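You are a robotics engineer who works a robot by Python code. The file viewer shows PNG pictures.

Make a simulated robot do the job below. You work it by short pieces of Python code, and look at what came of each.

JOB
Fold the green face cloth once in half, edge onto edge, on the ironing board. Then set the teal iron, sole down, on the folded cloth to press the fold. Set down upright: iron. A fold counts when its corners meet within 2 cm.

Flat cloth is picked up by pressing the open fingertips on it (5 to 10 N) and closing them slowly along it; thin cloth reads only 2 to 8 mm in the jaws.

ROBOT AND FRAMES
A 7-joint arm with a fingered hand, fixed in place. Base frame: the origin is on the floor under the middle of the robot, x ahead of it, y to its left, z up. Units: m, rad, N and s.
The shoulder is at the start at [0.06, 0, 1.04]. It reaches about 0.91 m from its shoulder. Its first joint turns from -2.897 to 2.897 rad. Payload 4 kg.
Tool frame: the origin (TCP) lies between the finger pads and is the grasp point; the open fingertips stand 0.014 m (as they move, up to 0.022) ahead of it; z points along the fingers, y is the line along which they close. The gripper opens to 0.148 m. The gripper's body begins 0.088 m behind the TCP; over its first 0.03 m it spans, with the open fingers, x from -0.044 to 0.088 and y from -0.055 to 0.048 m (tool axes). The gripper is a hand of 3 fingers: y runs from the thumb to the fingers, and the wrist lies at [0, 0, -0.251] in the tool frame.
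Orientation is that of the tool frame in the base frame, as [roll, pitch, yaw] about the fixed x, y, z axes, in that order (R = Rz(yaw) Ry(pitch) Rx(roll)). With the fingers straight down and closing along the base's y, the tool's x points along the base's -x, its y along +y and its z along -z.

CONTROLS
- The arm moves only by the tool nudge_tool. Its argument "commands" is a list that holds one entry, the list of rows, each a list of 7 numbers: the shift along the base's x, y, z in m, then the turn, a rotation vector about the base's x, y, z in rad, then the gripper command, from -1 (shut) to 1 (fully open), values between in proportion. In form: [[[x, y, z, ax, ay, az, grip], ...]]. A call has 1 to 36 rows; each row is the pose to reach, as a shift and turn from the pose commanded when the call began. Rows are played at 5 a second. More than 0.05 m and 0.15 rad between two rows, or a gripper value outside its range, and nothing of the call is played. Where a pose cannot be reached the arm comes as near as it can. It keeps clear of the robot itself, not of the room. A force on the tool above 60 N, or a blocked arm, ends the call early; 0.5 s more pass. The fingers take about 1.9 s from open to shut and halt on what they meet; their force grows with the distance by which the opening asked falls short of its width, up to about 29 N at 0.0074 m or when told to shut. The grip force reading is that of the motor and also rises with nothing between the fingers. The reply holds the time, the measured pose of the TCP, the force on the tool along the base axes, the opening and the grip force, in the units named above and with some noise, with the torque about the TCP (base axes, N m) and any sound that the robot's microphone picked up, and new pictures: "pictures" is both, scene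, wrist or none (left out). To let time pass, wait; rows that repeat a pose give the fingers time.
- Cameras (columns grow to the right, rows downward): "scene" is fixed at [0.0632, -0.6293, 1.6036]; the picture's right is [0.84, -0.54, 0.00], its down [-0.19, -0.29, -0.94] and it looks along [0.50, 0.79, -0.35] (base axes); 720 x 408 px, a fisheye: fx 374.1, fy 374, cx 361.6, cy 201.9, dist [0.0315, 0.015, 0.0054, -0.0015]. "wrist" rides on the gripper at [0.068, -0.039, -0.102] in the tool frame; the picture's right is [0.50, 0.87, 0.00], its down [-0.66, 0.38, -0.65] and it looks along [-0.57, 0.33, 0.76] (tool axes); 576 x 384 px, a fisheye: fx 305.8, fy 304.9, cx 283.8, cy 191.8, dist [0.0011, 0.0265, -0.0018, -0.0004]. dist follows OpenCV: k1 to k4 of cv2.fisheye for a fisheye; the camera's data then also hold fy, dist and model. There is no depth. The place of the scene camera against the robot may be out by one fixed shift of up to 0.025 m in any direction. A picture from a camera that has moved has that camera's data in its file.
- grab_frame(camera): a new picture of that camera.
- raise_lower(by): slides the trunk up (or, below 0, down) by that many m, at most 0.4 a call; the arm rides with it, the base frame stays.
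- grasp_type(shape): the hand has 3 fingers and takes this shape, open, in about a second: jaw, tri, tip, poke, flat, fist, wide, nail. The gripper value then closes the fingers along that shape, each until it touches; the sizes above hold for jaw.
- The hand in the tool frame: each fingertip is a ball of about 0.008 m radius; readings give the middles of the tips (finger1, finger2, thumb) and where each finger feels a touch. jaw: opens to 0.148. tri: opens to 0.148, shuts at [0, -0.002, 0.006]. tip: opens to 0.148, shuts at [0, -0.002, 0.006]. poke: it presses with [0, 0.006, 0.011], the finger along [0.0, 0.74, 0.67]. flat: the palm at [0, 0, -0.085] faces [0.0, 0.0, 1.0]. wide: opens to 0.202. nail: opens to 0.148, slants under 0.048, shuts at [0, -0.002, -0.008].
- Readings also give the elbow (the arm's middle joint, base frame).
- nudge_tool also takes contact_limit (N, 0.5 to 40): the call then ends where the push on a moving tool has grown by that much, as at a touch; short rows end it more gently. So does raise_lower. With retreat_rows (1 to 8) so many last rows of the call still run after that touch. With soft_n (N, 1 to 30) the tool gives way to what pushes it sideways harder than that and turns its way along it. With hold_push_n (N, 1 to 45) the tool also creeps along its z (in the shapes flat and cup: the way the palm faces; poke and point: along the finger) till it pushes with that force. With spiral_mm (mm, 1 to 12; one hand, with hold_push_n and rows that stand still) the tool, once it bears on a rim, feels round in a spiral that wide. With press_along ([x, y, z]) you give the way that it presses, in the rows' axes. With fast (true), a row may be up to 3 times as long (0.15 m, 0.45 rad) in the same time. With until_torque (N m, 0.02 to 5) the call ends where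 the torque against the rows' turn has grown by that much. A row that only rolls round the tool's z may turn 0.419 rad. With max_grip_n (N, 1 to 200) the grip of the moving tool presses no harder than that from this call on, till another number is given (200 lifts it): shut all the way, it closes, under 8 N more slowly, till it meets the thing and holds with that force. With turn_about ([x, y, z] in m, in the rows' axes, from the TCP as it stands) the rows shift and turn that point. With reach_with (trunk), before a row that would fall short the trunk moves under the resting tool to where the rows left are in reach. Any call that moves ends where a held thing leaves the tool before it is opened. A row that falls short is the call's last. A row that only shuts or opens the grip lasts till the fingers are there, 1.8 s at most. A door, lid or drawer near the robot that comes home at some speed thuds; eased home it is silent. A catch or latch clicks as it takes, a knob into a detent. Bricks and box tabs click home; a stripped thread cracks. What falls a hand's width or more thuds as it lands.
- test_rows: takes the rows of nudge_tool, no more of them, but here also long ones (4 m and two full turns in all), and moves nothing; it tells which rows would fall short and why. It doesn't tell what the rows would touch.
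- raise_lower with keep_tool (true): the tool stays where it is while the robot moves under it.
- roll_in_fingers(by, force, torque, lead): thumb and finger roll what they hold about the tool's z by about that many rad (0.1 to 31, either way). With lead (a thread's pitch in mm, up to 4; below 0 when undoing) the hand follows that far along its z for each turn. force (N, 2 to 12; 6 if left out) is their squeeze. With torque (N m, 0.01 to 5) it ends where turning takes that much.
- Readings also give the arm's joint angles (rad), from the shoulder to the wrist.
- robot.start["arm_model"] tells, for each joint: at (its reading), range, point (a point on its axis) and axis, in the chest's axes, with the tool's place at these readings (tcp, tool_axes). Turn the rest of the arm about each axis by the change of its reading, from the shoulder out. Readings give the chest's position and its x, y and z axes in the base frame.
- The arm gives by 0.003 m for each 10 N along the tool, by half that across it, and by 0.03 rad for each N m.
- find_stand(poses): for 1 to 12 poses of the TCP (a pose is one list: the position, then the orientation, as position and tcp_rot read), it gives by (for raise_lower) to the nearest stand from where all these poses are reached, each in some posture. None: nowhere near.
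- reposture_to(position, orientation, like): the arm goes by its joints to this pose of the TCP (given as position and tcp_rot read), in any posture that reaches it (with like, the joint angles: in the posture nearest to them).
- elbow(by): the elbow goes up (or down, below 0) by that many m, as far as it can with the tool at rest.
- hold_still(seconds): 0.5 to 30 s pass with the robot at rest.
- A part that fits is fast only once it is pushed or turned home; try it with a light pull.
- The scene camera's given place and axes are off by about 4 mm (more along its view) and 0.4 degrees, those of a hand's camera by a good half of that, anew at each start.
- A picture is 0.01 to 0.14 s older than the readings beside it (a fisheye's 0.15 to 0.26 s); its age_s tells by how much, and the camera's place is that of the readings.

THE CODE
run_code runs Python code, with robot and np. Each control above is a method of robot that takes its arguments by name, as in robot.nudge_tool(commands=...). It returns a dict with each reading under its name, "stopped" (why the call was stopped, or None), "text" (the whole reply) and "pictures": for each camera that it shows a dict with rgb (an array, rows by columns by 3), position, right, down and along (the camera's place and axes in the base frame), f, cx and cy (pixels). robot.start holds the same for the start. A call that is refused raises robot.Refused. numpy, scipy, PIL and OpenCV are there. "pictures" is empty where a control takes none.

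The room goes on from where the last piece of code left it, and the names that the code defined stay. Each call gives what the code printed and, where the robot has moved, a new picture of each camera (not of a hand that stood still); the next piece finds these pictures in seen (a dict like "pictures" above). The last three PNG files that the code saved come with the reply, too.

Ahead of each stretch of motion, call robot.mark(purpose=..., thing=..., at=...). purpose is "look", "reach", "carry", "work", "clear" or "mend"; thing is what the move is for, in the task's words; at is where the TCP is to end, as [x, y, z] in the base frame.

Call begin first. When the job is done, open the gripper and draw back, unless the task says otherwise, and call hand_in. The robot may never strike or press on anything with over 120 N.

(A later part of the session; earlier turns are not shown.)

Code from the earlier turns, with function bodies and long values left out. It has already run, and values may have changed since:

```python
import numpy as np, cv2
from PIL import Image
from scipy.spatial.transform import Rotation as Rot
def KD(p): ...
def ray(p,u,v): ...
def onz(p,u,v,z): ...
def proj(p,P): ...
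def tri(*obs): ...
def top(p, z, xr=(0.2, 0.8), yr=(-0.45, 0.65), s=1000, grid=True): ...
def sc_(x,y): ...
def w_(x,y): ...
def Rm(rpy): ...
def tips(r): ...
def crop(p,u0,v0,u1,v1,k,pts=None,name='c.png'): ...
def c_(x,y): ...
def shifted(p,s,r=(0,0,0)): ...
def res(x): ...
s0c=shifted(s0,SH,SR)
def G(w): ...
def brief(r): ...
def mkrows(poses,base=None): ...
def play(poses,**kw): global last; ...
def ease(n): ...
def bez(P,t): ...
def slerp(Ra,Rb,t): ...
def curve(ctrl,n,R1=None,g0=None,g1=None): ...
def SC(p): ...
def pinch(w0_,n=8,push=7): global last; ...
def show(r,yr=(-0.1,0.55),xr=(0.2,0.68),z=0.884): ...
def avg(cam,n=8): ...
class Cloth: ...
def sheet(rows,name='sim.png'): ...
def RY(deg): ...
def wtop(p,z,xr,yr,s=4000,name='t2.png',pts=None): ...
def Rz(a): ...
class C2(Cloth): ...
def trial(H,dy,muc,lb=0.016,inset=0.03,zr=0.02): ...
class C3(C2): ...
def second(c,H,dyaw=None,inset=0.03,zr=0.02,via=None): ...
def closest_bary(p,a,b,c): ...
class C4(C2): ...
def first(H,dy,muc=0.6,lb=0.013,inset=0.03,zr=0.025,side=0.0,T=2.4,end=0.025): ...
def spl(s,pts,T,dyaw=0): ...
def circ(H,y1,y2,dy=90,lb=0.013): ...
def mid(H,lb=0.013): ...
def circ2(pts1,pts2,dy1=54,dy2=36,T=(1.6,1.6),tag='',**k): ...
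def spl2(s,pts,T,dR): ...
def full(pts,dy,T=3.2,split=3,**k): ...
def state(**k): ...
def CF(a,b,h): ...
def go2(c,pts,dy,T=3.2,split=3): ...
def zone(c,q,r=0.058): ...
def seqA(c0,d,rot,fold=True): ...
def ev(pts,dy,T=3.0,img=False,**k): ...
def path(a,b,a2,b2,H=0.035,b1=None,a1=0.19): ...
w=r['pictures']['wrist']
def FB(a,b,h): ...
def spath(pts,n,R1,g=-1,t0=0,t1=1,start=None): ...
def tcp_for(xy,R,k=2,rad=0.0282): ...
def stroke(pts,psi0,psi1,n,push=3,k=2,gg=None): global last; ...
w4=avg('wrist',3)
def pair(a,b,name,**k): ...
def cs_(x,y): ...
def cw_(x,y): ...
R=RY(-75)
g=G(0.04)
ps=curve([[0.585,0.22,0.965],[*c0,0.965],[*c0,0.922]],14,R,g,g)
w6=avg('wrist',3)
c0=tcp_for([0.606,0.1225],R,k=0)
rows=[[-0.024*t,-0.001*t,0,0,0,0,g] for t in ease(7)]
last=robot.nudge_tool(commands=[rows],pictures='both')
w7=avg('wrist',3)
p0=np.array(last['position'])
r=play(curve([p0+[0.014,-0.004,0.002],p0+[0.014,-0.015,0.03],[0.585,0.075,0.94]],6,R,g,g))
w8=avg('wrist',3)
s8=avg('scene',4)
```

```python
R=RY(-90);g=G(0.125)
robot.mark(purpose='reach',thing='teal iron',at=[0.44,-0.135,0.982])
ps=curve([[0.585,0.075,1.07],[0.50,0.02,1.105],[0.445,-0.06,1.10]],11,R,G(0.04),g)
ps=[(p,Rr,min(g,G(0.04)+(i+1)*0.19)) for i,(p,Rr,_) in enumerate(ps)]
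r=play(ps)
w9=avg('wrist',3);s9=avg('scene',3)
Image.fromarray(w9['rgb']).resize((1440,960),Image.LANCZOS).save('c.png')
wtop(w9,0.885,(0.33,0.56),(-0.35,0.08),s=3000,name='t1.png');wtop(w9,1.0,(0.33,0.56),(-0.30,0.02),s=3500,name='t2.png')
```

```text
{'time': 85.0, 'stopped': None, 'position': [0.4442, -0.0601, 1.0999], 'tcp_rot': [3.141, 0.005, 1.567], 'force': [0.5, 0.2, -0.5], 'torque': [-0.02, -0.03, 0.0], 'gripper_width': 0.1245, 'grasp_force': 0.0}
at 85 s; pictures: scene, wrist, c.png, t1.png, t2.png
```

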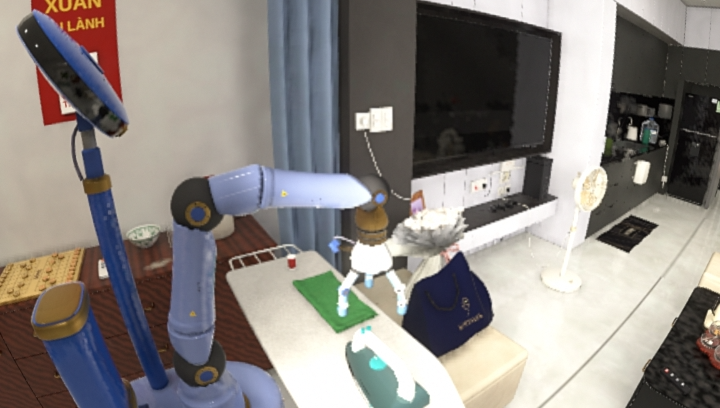

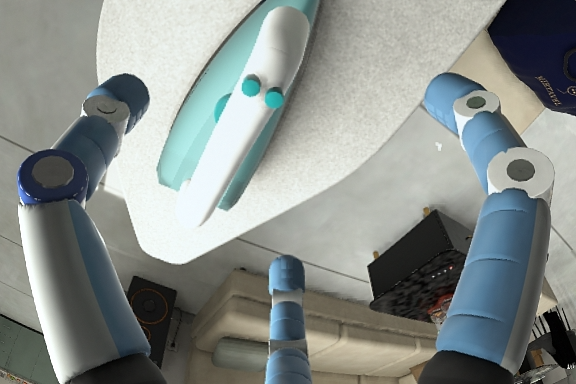

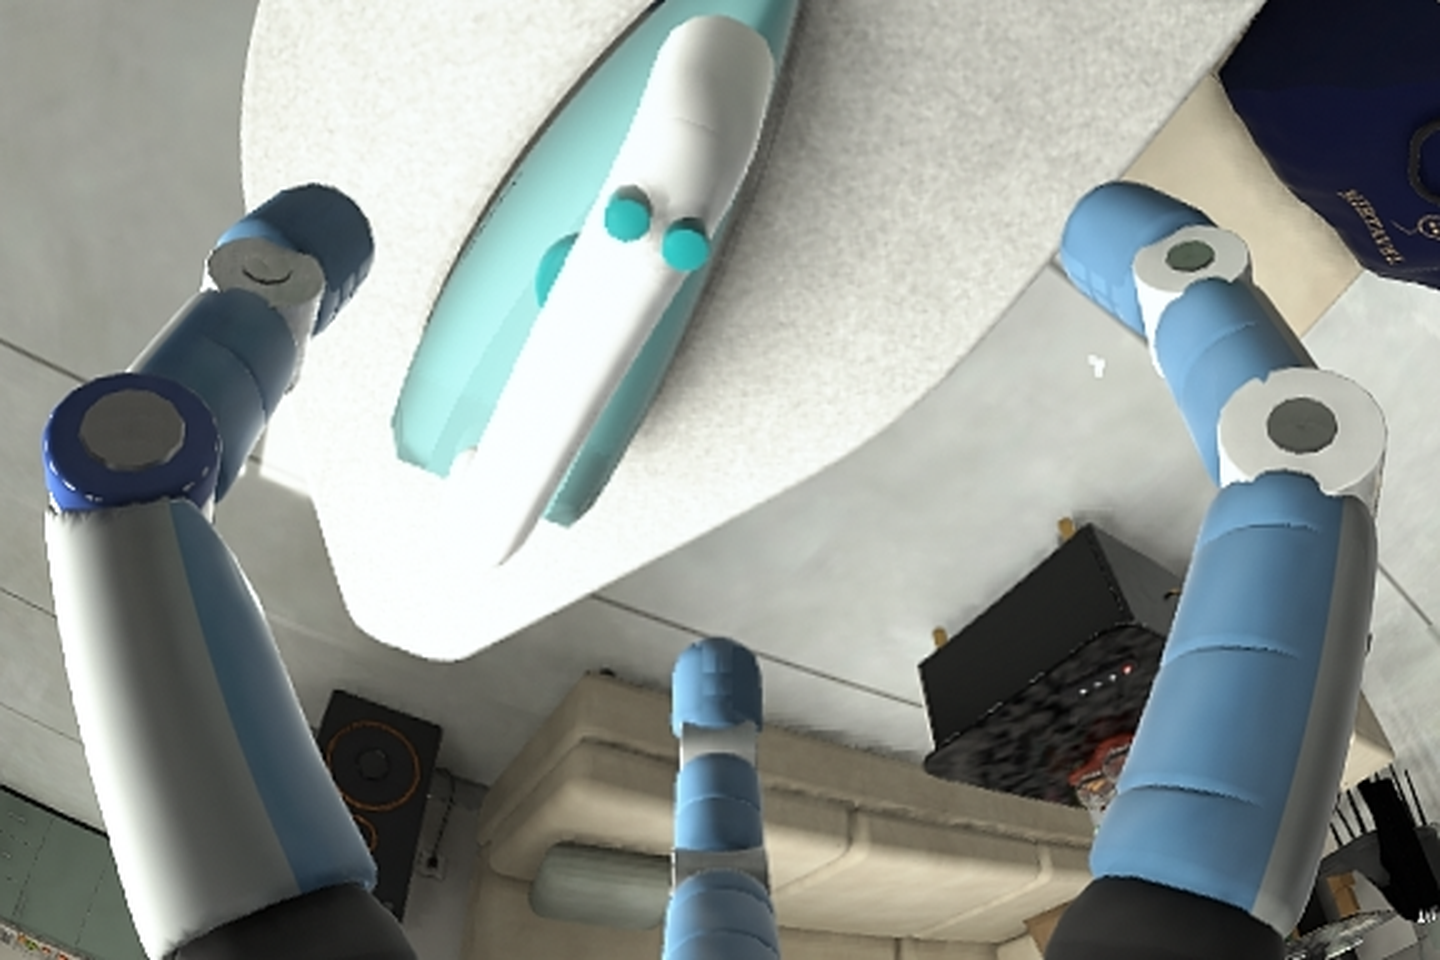

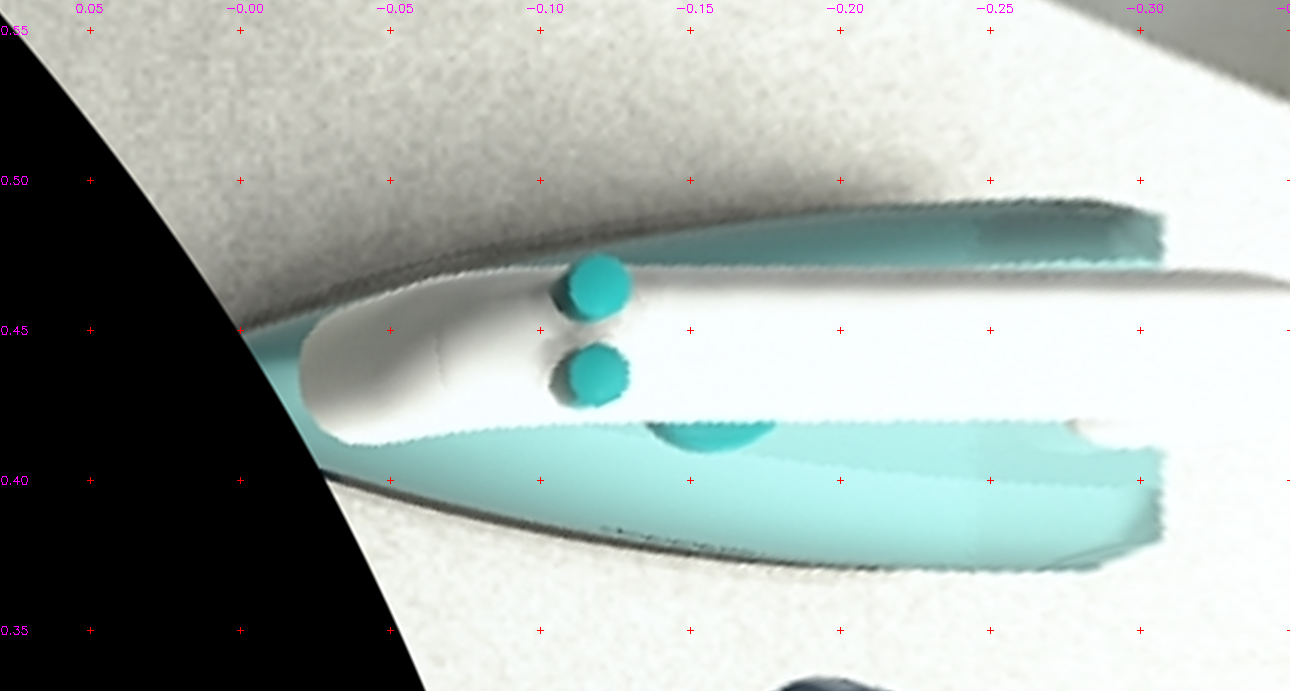

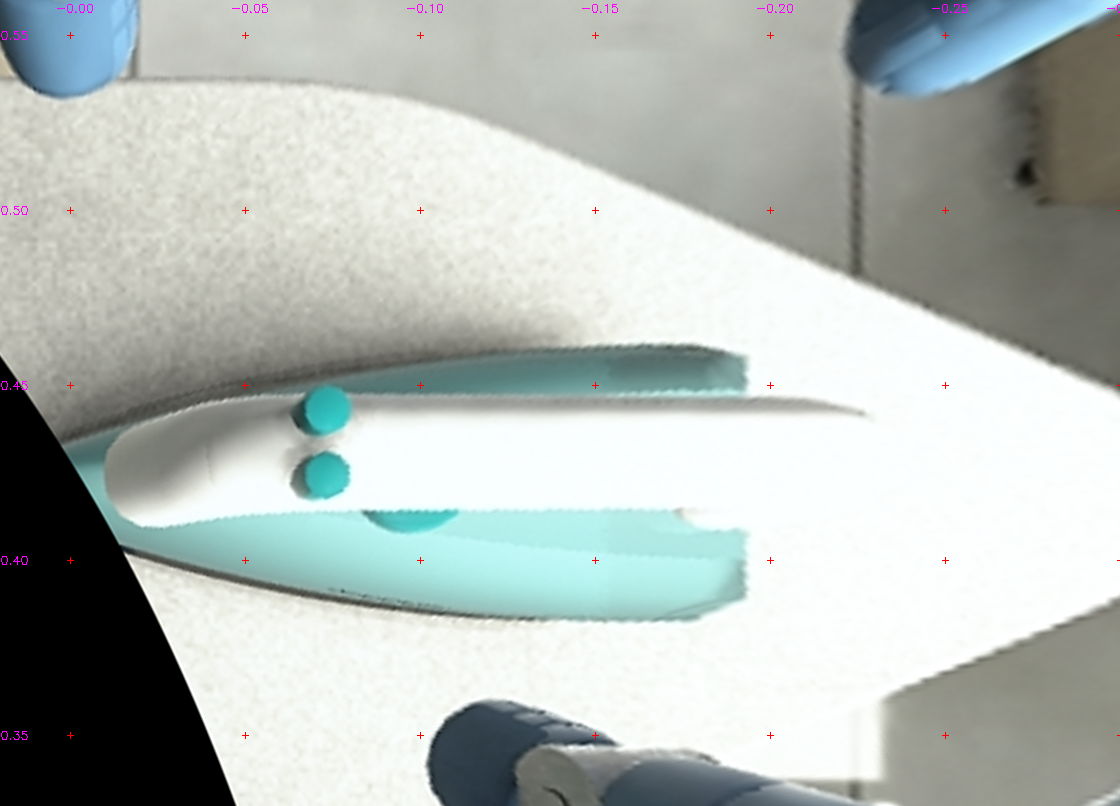

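```python
def ci(x,y): return (330+(x+.5)/10-.5,310+(y+.5)/10-.5)
print('btn',tri((s0c,*ci(328,195)),(w9,*w_(626,219))),tri((s0c,*ci(388,170)),(w9,*w_(686,250))))
print('heel far',tri((s0c,*ci(997,940)),(w9,*w_(569,526))),tri((s0c,*ci(997,858)),(w9,*w_(598,497))))
def onx(p,u,v,x):
    o,d=ray(p,u,v); return (o+d*(x-o[0])/d[0]).round(3)
for n,q in dict(dial=(478,530),under_front=(365,360),under_mid=(560,540),under_rear=(640,610),top_front=(420,215),top_mid=(530,315),post_front=(222,340),rear_post=(770,880)).items(): print(n,onx(s0c,*ci(*q),0.431))
print('nose',onz(w8,*w_(97,10),0.885),onz(w8,*w_(78,632),0.882))
def side(p,x,yr=(-0.3,0.05),zr=(0.86,1.06),s=3500):
    ys=np.arange(yr[1],yr[0],-1/s);zs=np.arange(zr[1],zr[0],-1/s);Z,Y=np.meshgrid(zs,ys,indexing='ij')
    uv=proj(p,np.stack([np.full(Z.size,x),Y.ravel(),Z.ravel()],1)).astype(np.float32)
    im=cv2.remap(p['rgb'],uv[:,0].reshape(Z.shape),uv[:,1].reshape(Z.shape),cv2.INTER_CUBIC)
    for y in np.arange(-0.3,0.051,0.05):
        for z in np.arange(0.88,1.06,0.02):
            q=(int((yr[1]-y)*s),int((zr[1]-z)*s));cv2.drawMarker(im,q,(255,0,0),0,7,1)
            if abs(y)<1e-6: cv2.putText(im,'%.2f'%z,q,0,0.45,(255,0,255),1)
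        cv2.putText(im,'%.2f'%y,(int((yr[1]-y)*s),12),0,0.45,(255,0,255),1)
    return im
Image.fromarray(side(s0c,0.431)).save('t1.png');Image.fromarray(side(w4,0.431)).save('t2.png')
```

```text
btn (array([ 0.42160333, -0.06340834,  1.02392482]), [0.0003, 0.0003]) (array([ 0.43832635, -0.06345184,  1.02425443]), [0.0006, 0.0006])
heel far (array([ 0.47230281, -0.26232953,  0.92529179]), [0.0056, 0.0056]) (array([ 0.48346541, -0.24242299,  0.92209216]), [0.0001, 0.0001])
dial [ 0.431 -0.113  0.951]
under_front [ 0.431 -0.065  0.968]
under_mid [ 0.431 -0.145  0.974]
under_rear [ 0.431 -0.175  0.977]
top_front [ 0.431 -0.087  1.03 ]
top_mid [ 0.431 -0.13   1.032]
post_front [0.431 0.003 0.923]
rear_post [ 0.431 -0.226  0.935]
nose [0.42863697 0.03662495 0.885     ] [ 0.4859882  -0.23888377  0.882     ]
at 85 s; pictures: t1.png, t2.png
```

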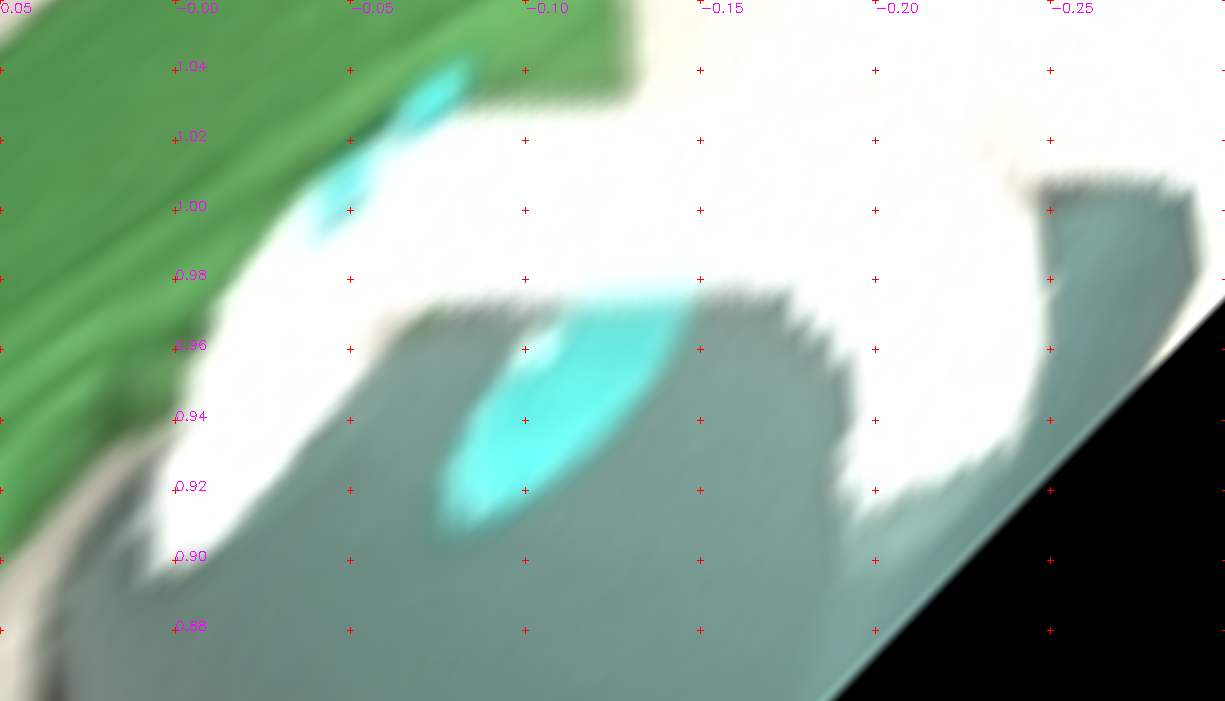

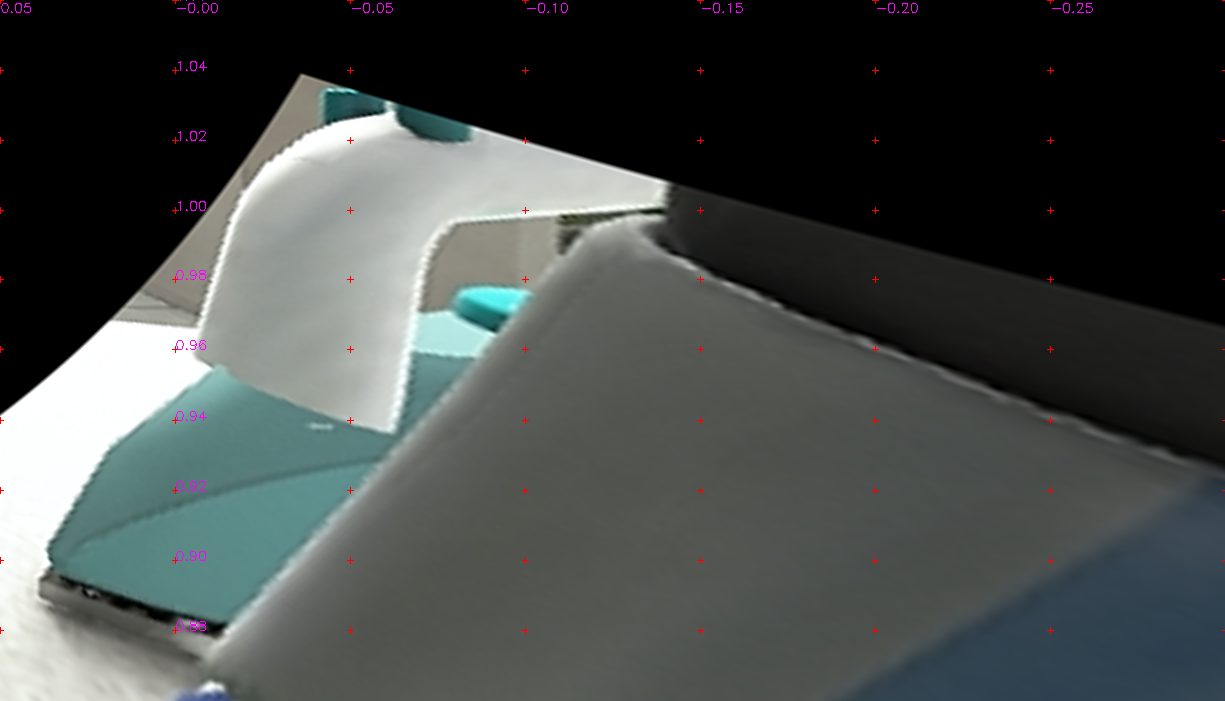

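```python
crop(w,0,240,130,384,8,name='t1.png');crop(w4,0,260,110,384,9,name='t2.png')
Image.fromarray(side(w,0.431)).save('c.png')
print(w['position'],w4['position'],w9['position'])
for p in (w4,w9): print(proj(p,[[0.4216,-0.0634,1.024],[0.4383,-0.0635,1.024]]).round(1).tolist())
```

```text
[0.2566 0.1464 1.0214] [0.6029 0.1767 1.0469] [0.4054 0.0076 1.2019]
[[16.7, 372.7], [32.4, 378.8]]
[[249.7, 86.9], [273.4, 98.8]]
at 85 s; pictures: t1.png, t2.png, c.png
```

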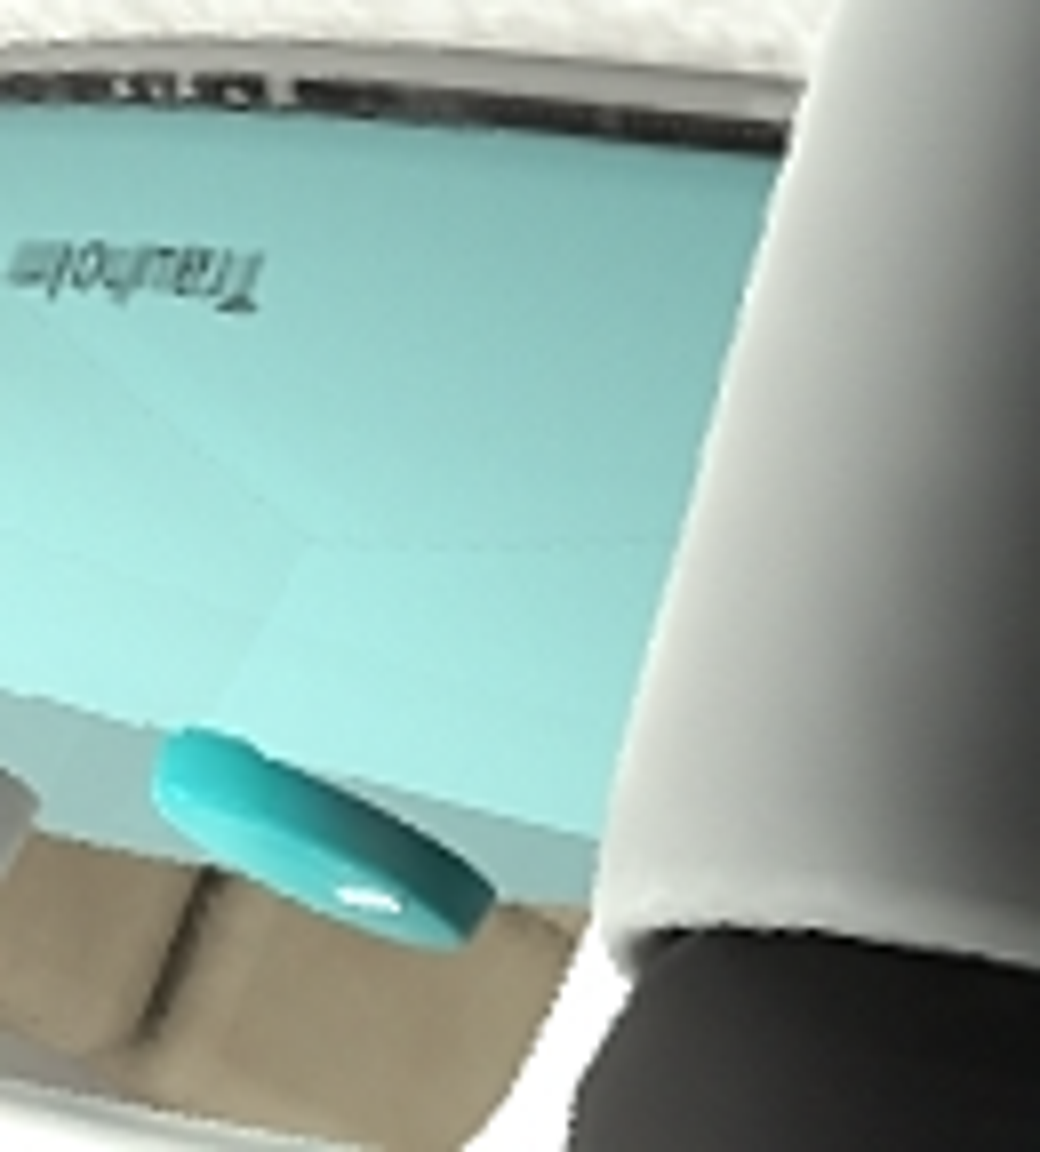

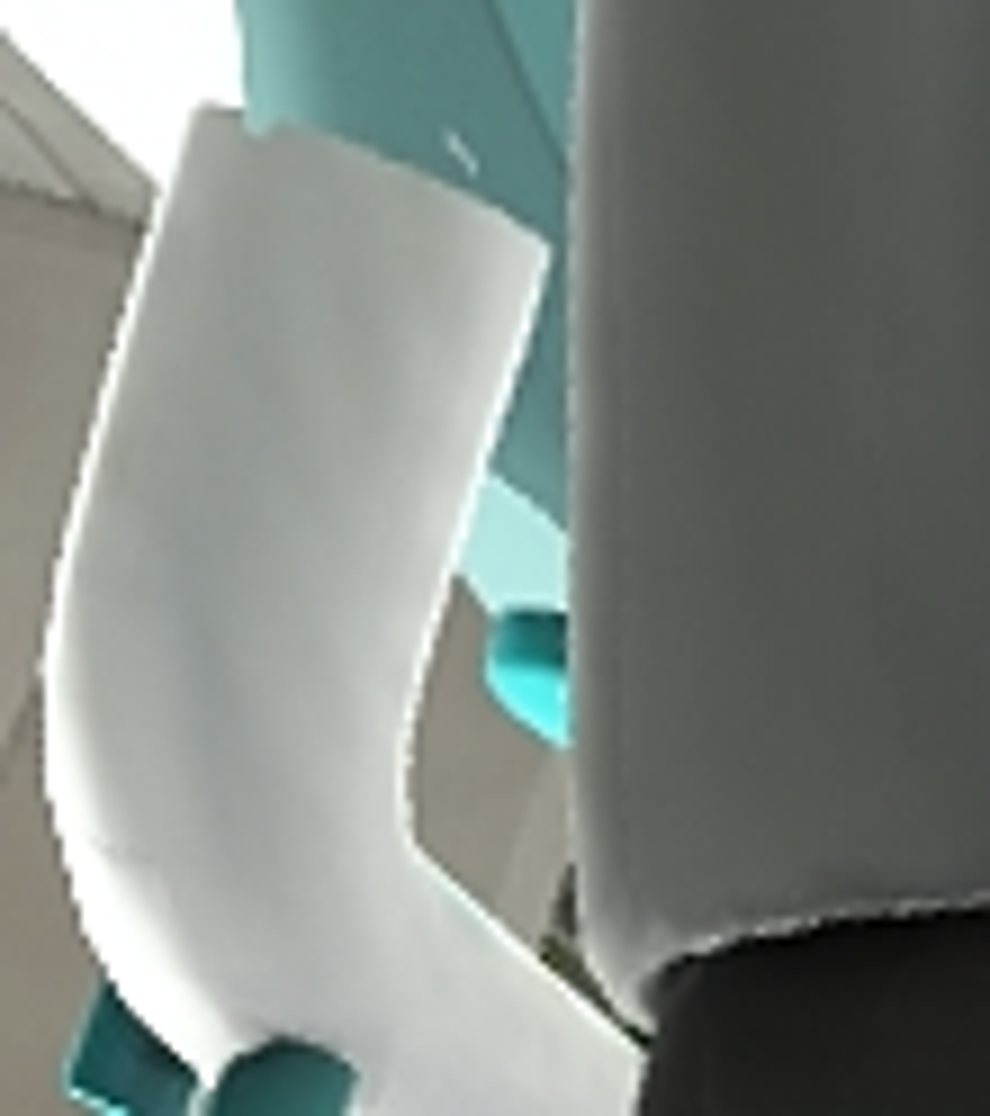

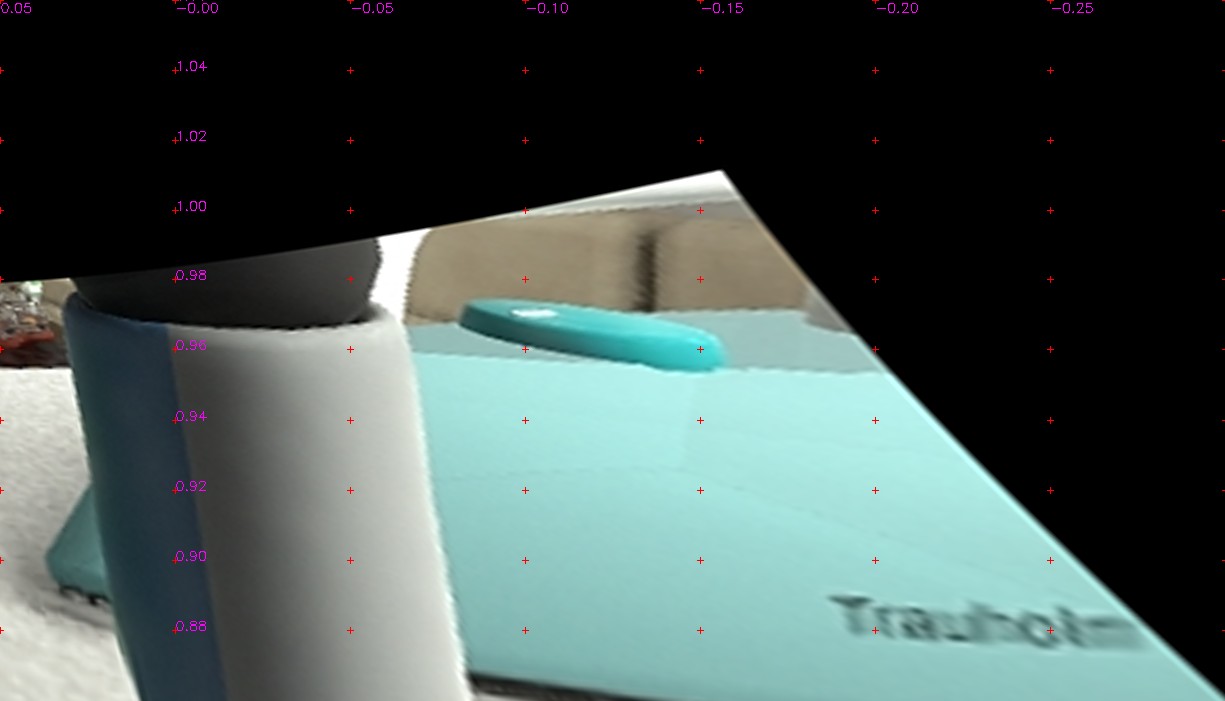

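```python
R=RY(-90);g=G(0.125);PG=np.array([0.4375,-0.128,0.994])
r=play(curve([[0.4375,-0.128,1.095],[0.4375,-0.128,1.05],PG],10,R,g,g),pictures='both')
print(tips(r))
Image.fromarray(r['pictures']['wrist']['rgb']).resize((1152,768),Image.LANCZOS).save('c.png');crop(r['pictures']['scene'],330,280,450,408,8,name='t1.png')
```

```text
{'time': 87.4, 'stopped': None, 'position': [0.4363, -0.1262, 0.9947], 'tcp_rot': [-3.141, 0.004, 1.568], 'force': [0.4, -0.2, 1.3], 'torque': [-0.01, -0.01, 0.01], 'gripper_width': 0.1245, 'grasp_force': 0.1}
[[ 0.47166733 -0.06522163  0.98883479]
 [ 0.47132438 -0.18782097  0.98912519]
 [ 0.36589629 -0.12622576  0.98904257]]
at 87 s; pictures: scene, wrist, c.png, t1.png
```

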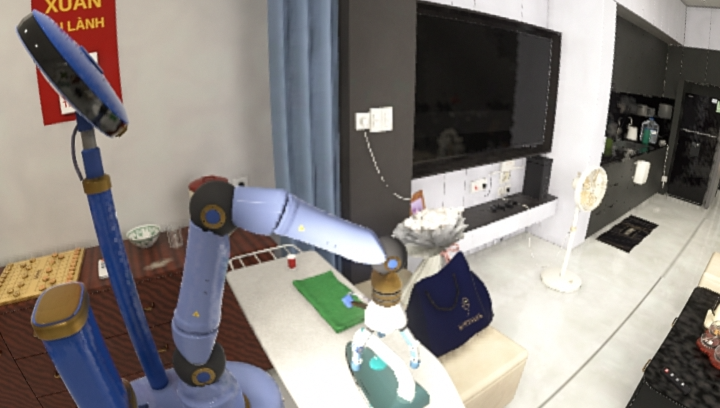

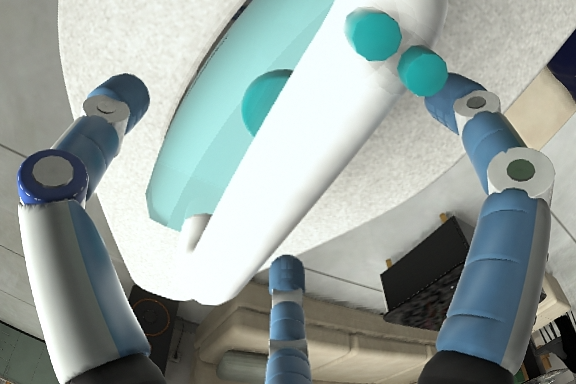

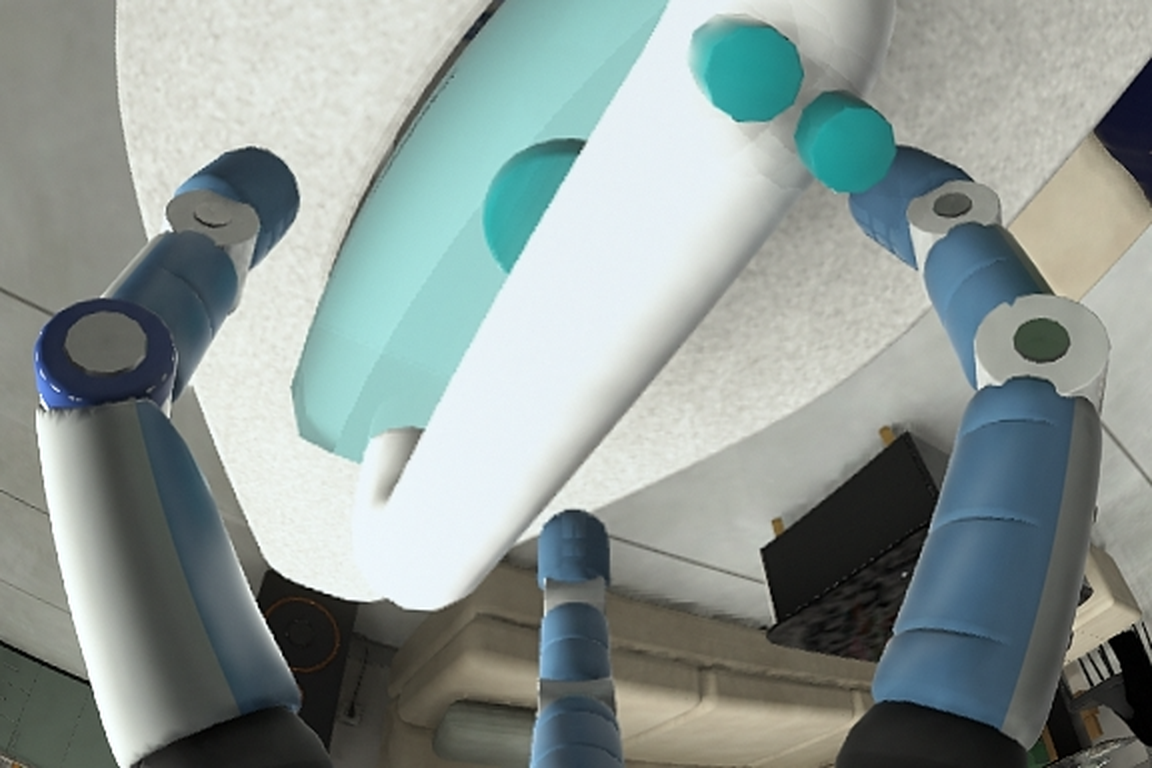

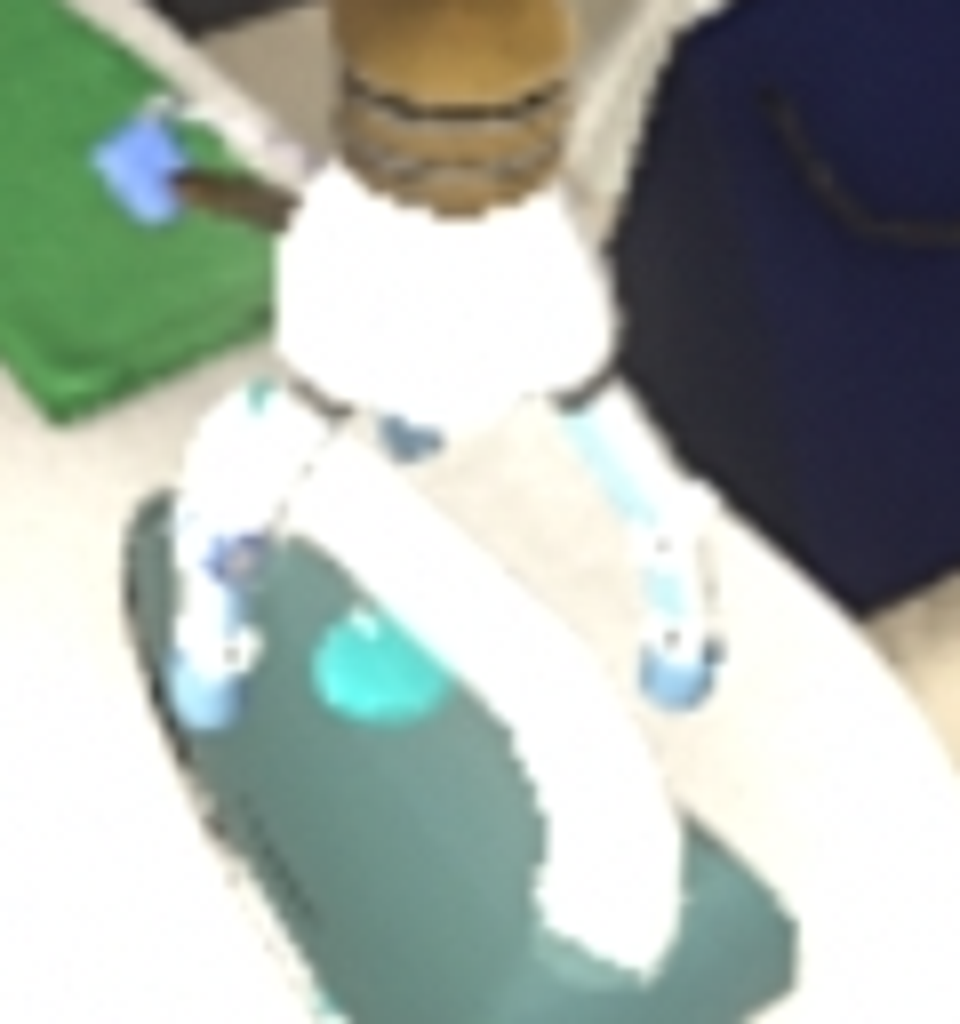

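```python
w10=r['pictures']['wrist']
print(tri((w10,374,35),(w9,*w_(626,219))),tri((w10,424,72),(w9,*w_(686,250))))
wtop(w10,1.01,(0.36,0.5),(-0.26,-0.03),s=5000,pts=tips(r))
```

```text
(array([ 0.42075505, -0.06007395,  1.0317991 ]), [0.0005, 0.0005]) (array([ 0.43695757, -0.06030291,  1.03066765]), [0.001, 0.001])
at 87 s; pictures: t2.png
```

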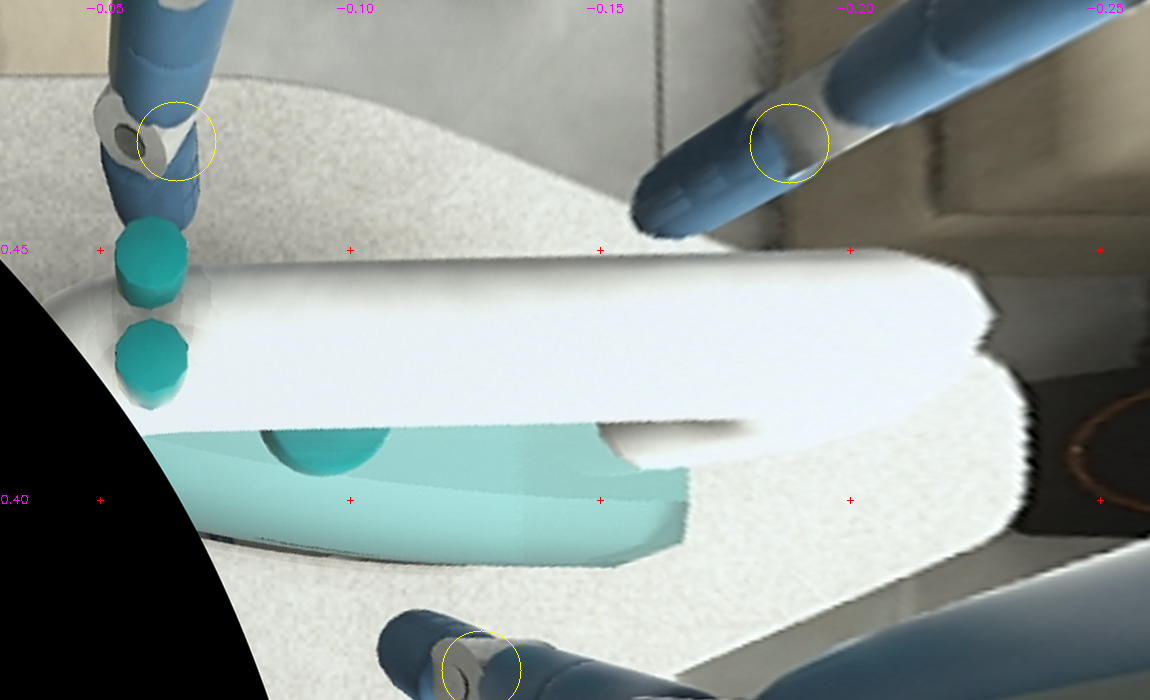

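```python
rows=[[0.001,-0.001,0,0,0,0,G(wd)] for wd in (0.11,0.095,0.08,0.065,0.052,0.04,0.03,0.02,0.01)]+[[0.001,-0.001,0,0,0,0,-1]]
last=robot.nudge_tool(commands=[rows],pictures='both');r=last;print(r['text']);print(tips(r))
Image.fromarray(r['pictures']['wrist']['rgb']).resize((1152,768),Image.LANCZOS).save('c.png');crop(r['pictures']['scene'],330,280,450,408,8,name='t1.png')
```

```text
time: 92.3
position: [0.4394, -0.1272, 0.9912]
tcp_rot: [3.14, 0.004, 1.569]
force: [-0.1, -0.1, -4.9]
mean force: [-0.43, -0.16, -0.94]
torque: [-0.04, -0.03, 0.04]
gripper_width: 0.0237
grasp_force: 28.9
shape: jaw
fingertips: [[0.006, 0.0065, 0.0012], [-0.0051, 0.0064, 0.0004], [0.0008, -0.0161, 0.0025]]
touch: [[0.022, 0.008, -0.0124], [-0.0233, 0.0092, -0.013], [0.0004, -0.0178, -0.0082]]
joint angles: [0.054, 0.19, -0.302, 1.887, 0.059, 1.073, -0.379]
elbow: [0.1562, -0.0141, 1.3624]
joints allow a turn about the tool's z of: [3.491, -2.618]
trunk travel left (down, up): [-0.474, 0.116]
chest position: [0.0, -0.0008, 1.0388]
chest axes: [[1.0, 0.0, -0.0005], [0.0, 1.0, 0.0002], [0.0005, -0.0002, 1.0]]
[[ 0.44591266 -0.1212165   0.98998636]
 [ 0.44579145 -0.13231301  0.9908306 ]
 [ 0.42330545 -0.1263812   0.98867118]]
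at 92 s; pictures: scene, wrist, c.png, t1.png
```

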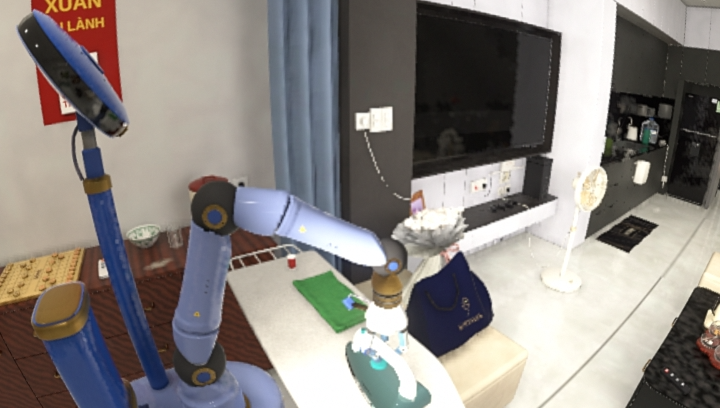

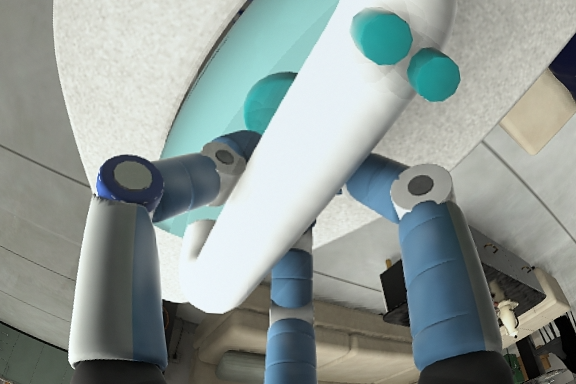

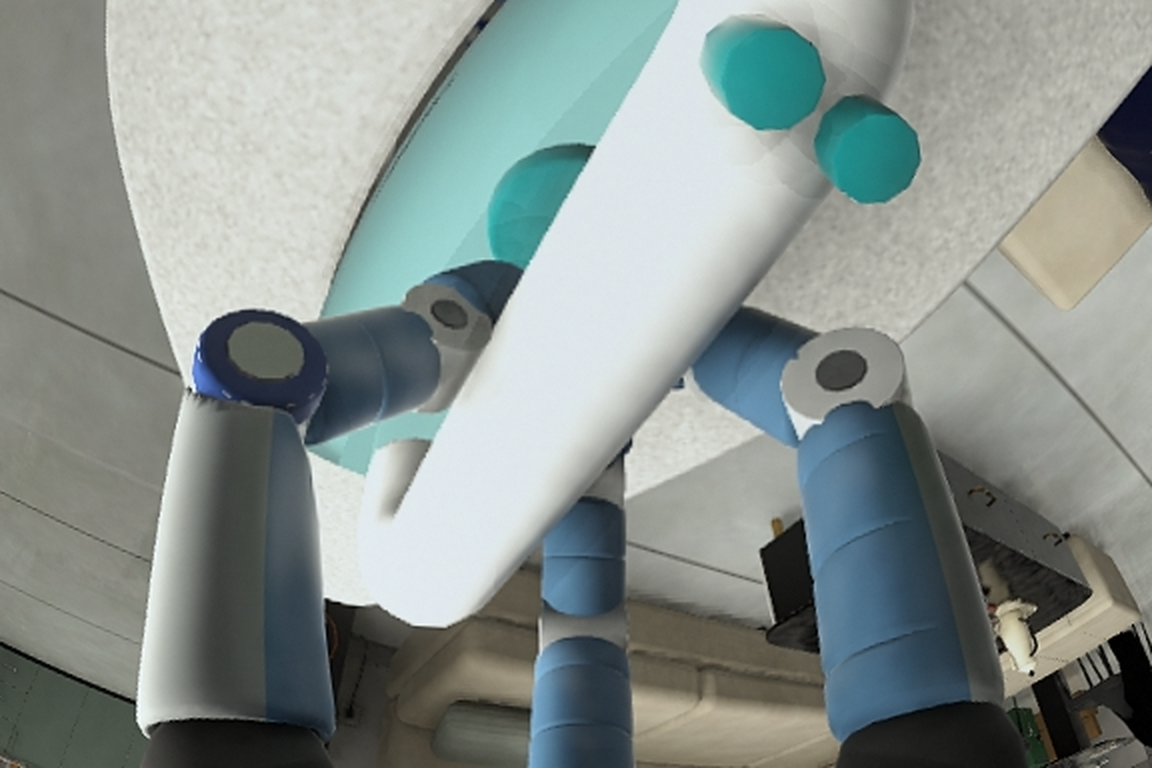

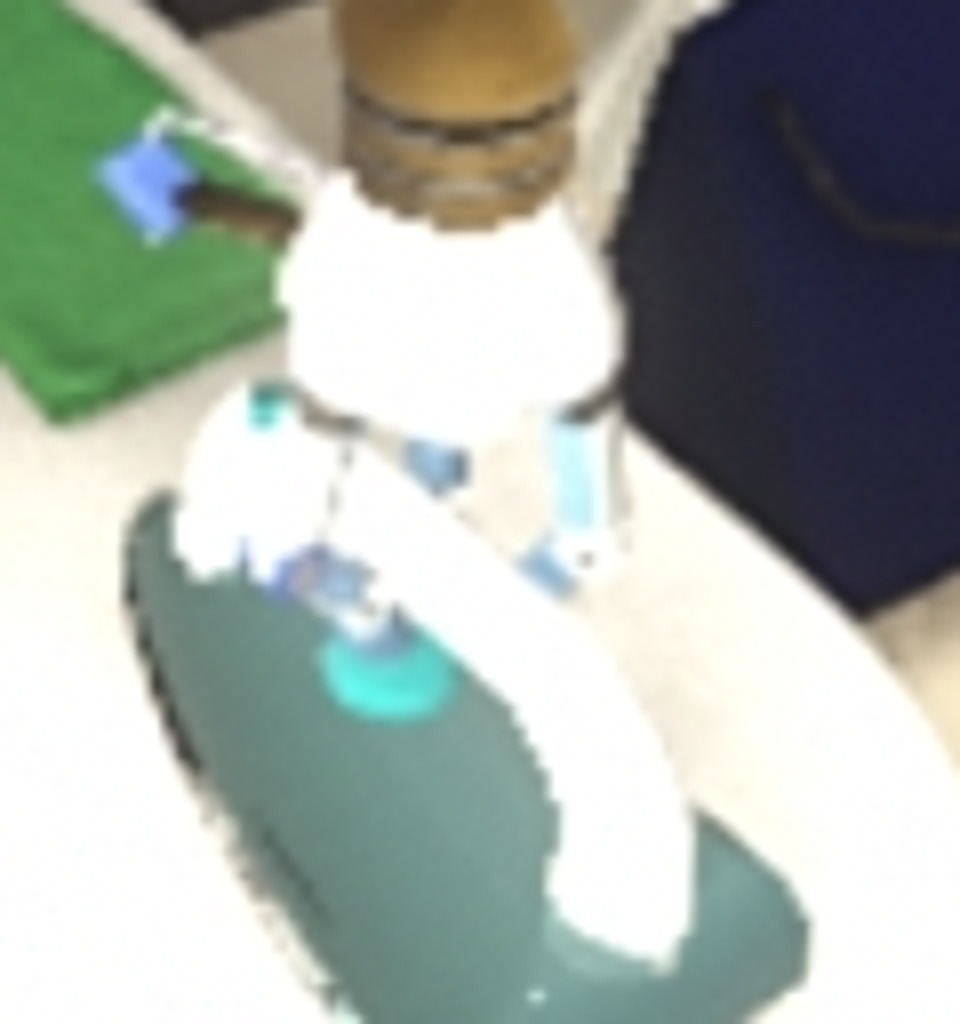

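```python
wG=r['pictures']['wrist'];PGm=np.array(last['position'])
robot.mark(purpose='carry',thing='teal iron',at=[0.497,0.235,0.998])
r=play(curve([PGm+[0,0,0.03],PGm+[0.002,0.01,0.06]],7,R,-1,-1));print(r['text'])
wL=r['pictures']['wrist']
Image.fromarray(np.hstack([wG['rgb'],wL['rgb']])).resize((1728,576),Image.LANCZOS).save('c.png');crop(r['pictures']['scene'],330,280,450,408,8,name='t1.png')
```

```text
{'time': 94.0, 'stopped': None, 'position': [0.4402, -0.1188, 1.0545], 'tcp_rot': [-3.135, 0.003, 1.577], 'force': [-0.5, 0.0, -12.7], 'torque': [-0.11, -0.05, 0.0], 'gripper_width': 0.0234, 'grasp_force': 29.3}
time: 94.0
position: [0.4402, -0.1188, 1.0545]
tcp_rot: [-3.135, 0.003, 1.577]
force: [-0.5, 0.0, -12.7]
torque: [-0.11, -0.05, 0.0]
gripper_width: 0.0234
grasp_force: 29.3
shape: jaw
fingertips: [[0.006, 0.0065, 0.0012], [-0.0047, 0.0047, 0.0005], [0.0008, -0.0161, 0.0025]]
touch: [[0.0224, 0.0074, -0.0112], [-0.0236, 0.0095, -0.0162], [-0.0004, -0.0187, -0.009]]
joint angles: [0.035, 0.136, -0.291, 1.747, 0.035, 1.267, -0.34]
elbow: [0.1398, -0.0164, 1.3703]
joints allow a turn about the tool's z of: [3.316, -2.618]
trunk travel left (down, up): [-0.474, 0.116]
chest position: [-0.0, -0.0009, 1.0404]
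chest axes: [[1.0, 0.0, -0.0006], [0.0, 1.0, 0.0001], [0.0006, -0.0001, 1.0]]
at 94 s; pictures: scene, wrist, c.png, t1.png
```

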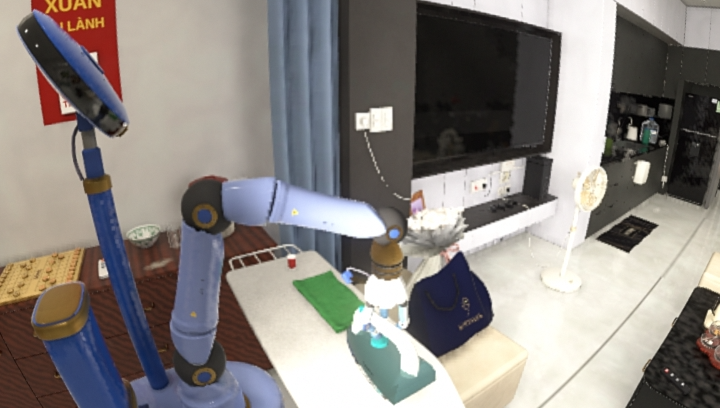

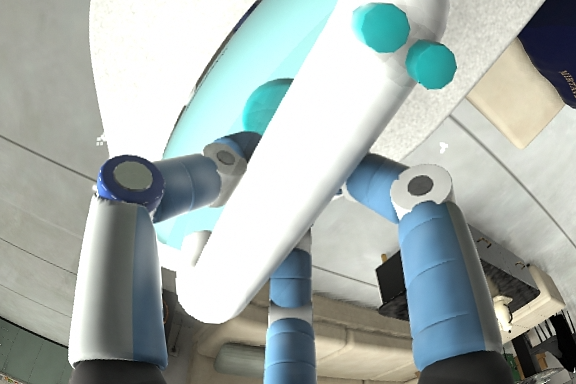

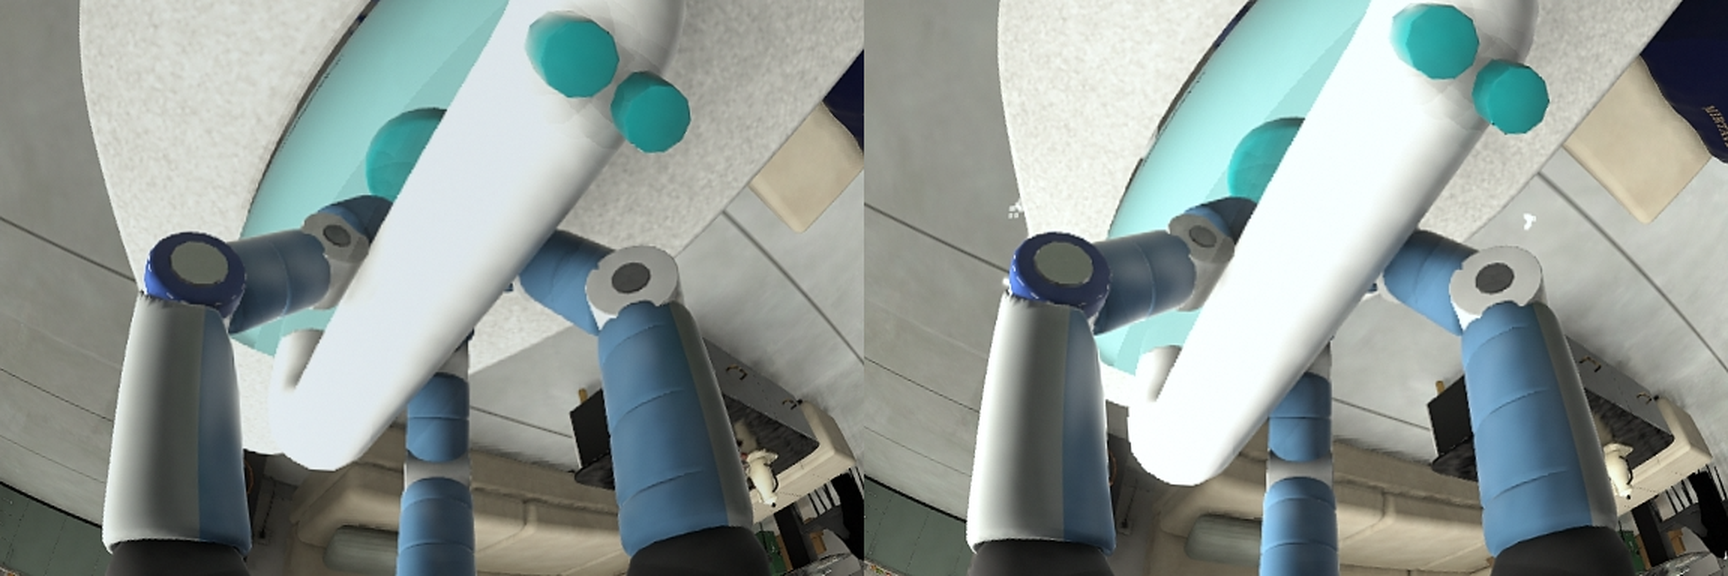

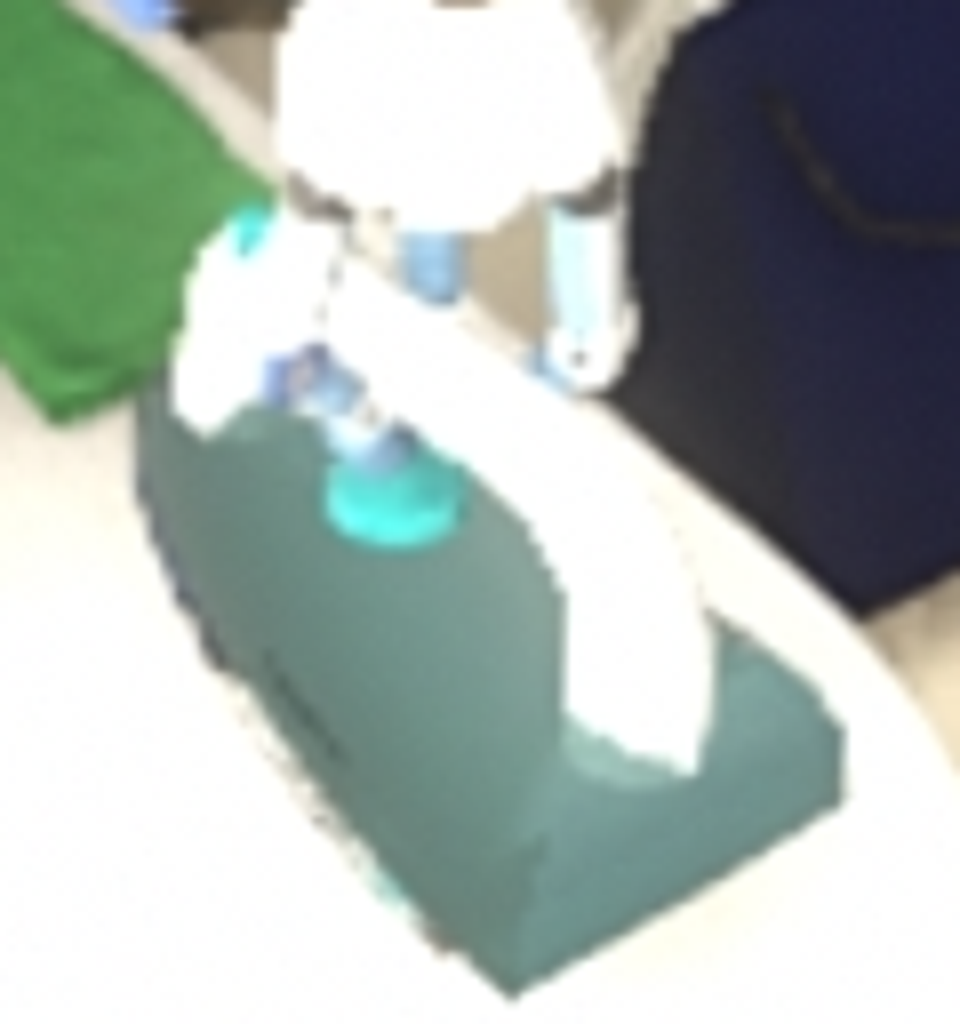

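```python
RL=Rot.from_euler('x',4.5,degrees=True).as_matrix()@RY(-90)
ps=curve([[0.455,-0.02,1.062],[0.493,0.238,1.075],[0.493,0.238,1.028]],17,RL,-1,-1)
print(robot.test_rows(commands=[mkrows(ps)])['text'])
r=play(ps);wC=r['pictures']['wrist']
Image.fromarray(np.hstack([wL['rgb'],wC['rgb']])).resize((1728,576),Image.LANCZOS).save('c.png');crop(avg('scene',3),270,240,400,350,10,name='t1.png')
```

```text
every row is in reach
fingertips at the last pose, as now bent (base frame): [[0.5, 0.244, 1.027], [0.499, 0.234, 1.027], [0.478, 0.239, 1.024]]
{'time': 98.6, 'stopped': None, 'position': [0.4943, 0.2393, 1.026], 'tcp_rot': [-3.141, -0.085, 1.572], 'force': [0.8, -0.4, -12.9], 'torque': [-0.12, -0.02, -0.01], 'gripper_width': 0.0229, 'grasp_force': 28.8}
at 99 s; pictures: scene, wrist, c.png, t1.png
```

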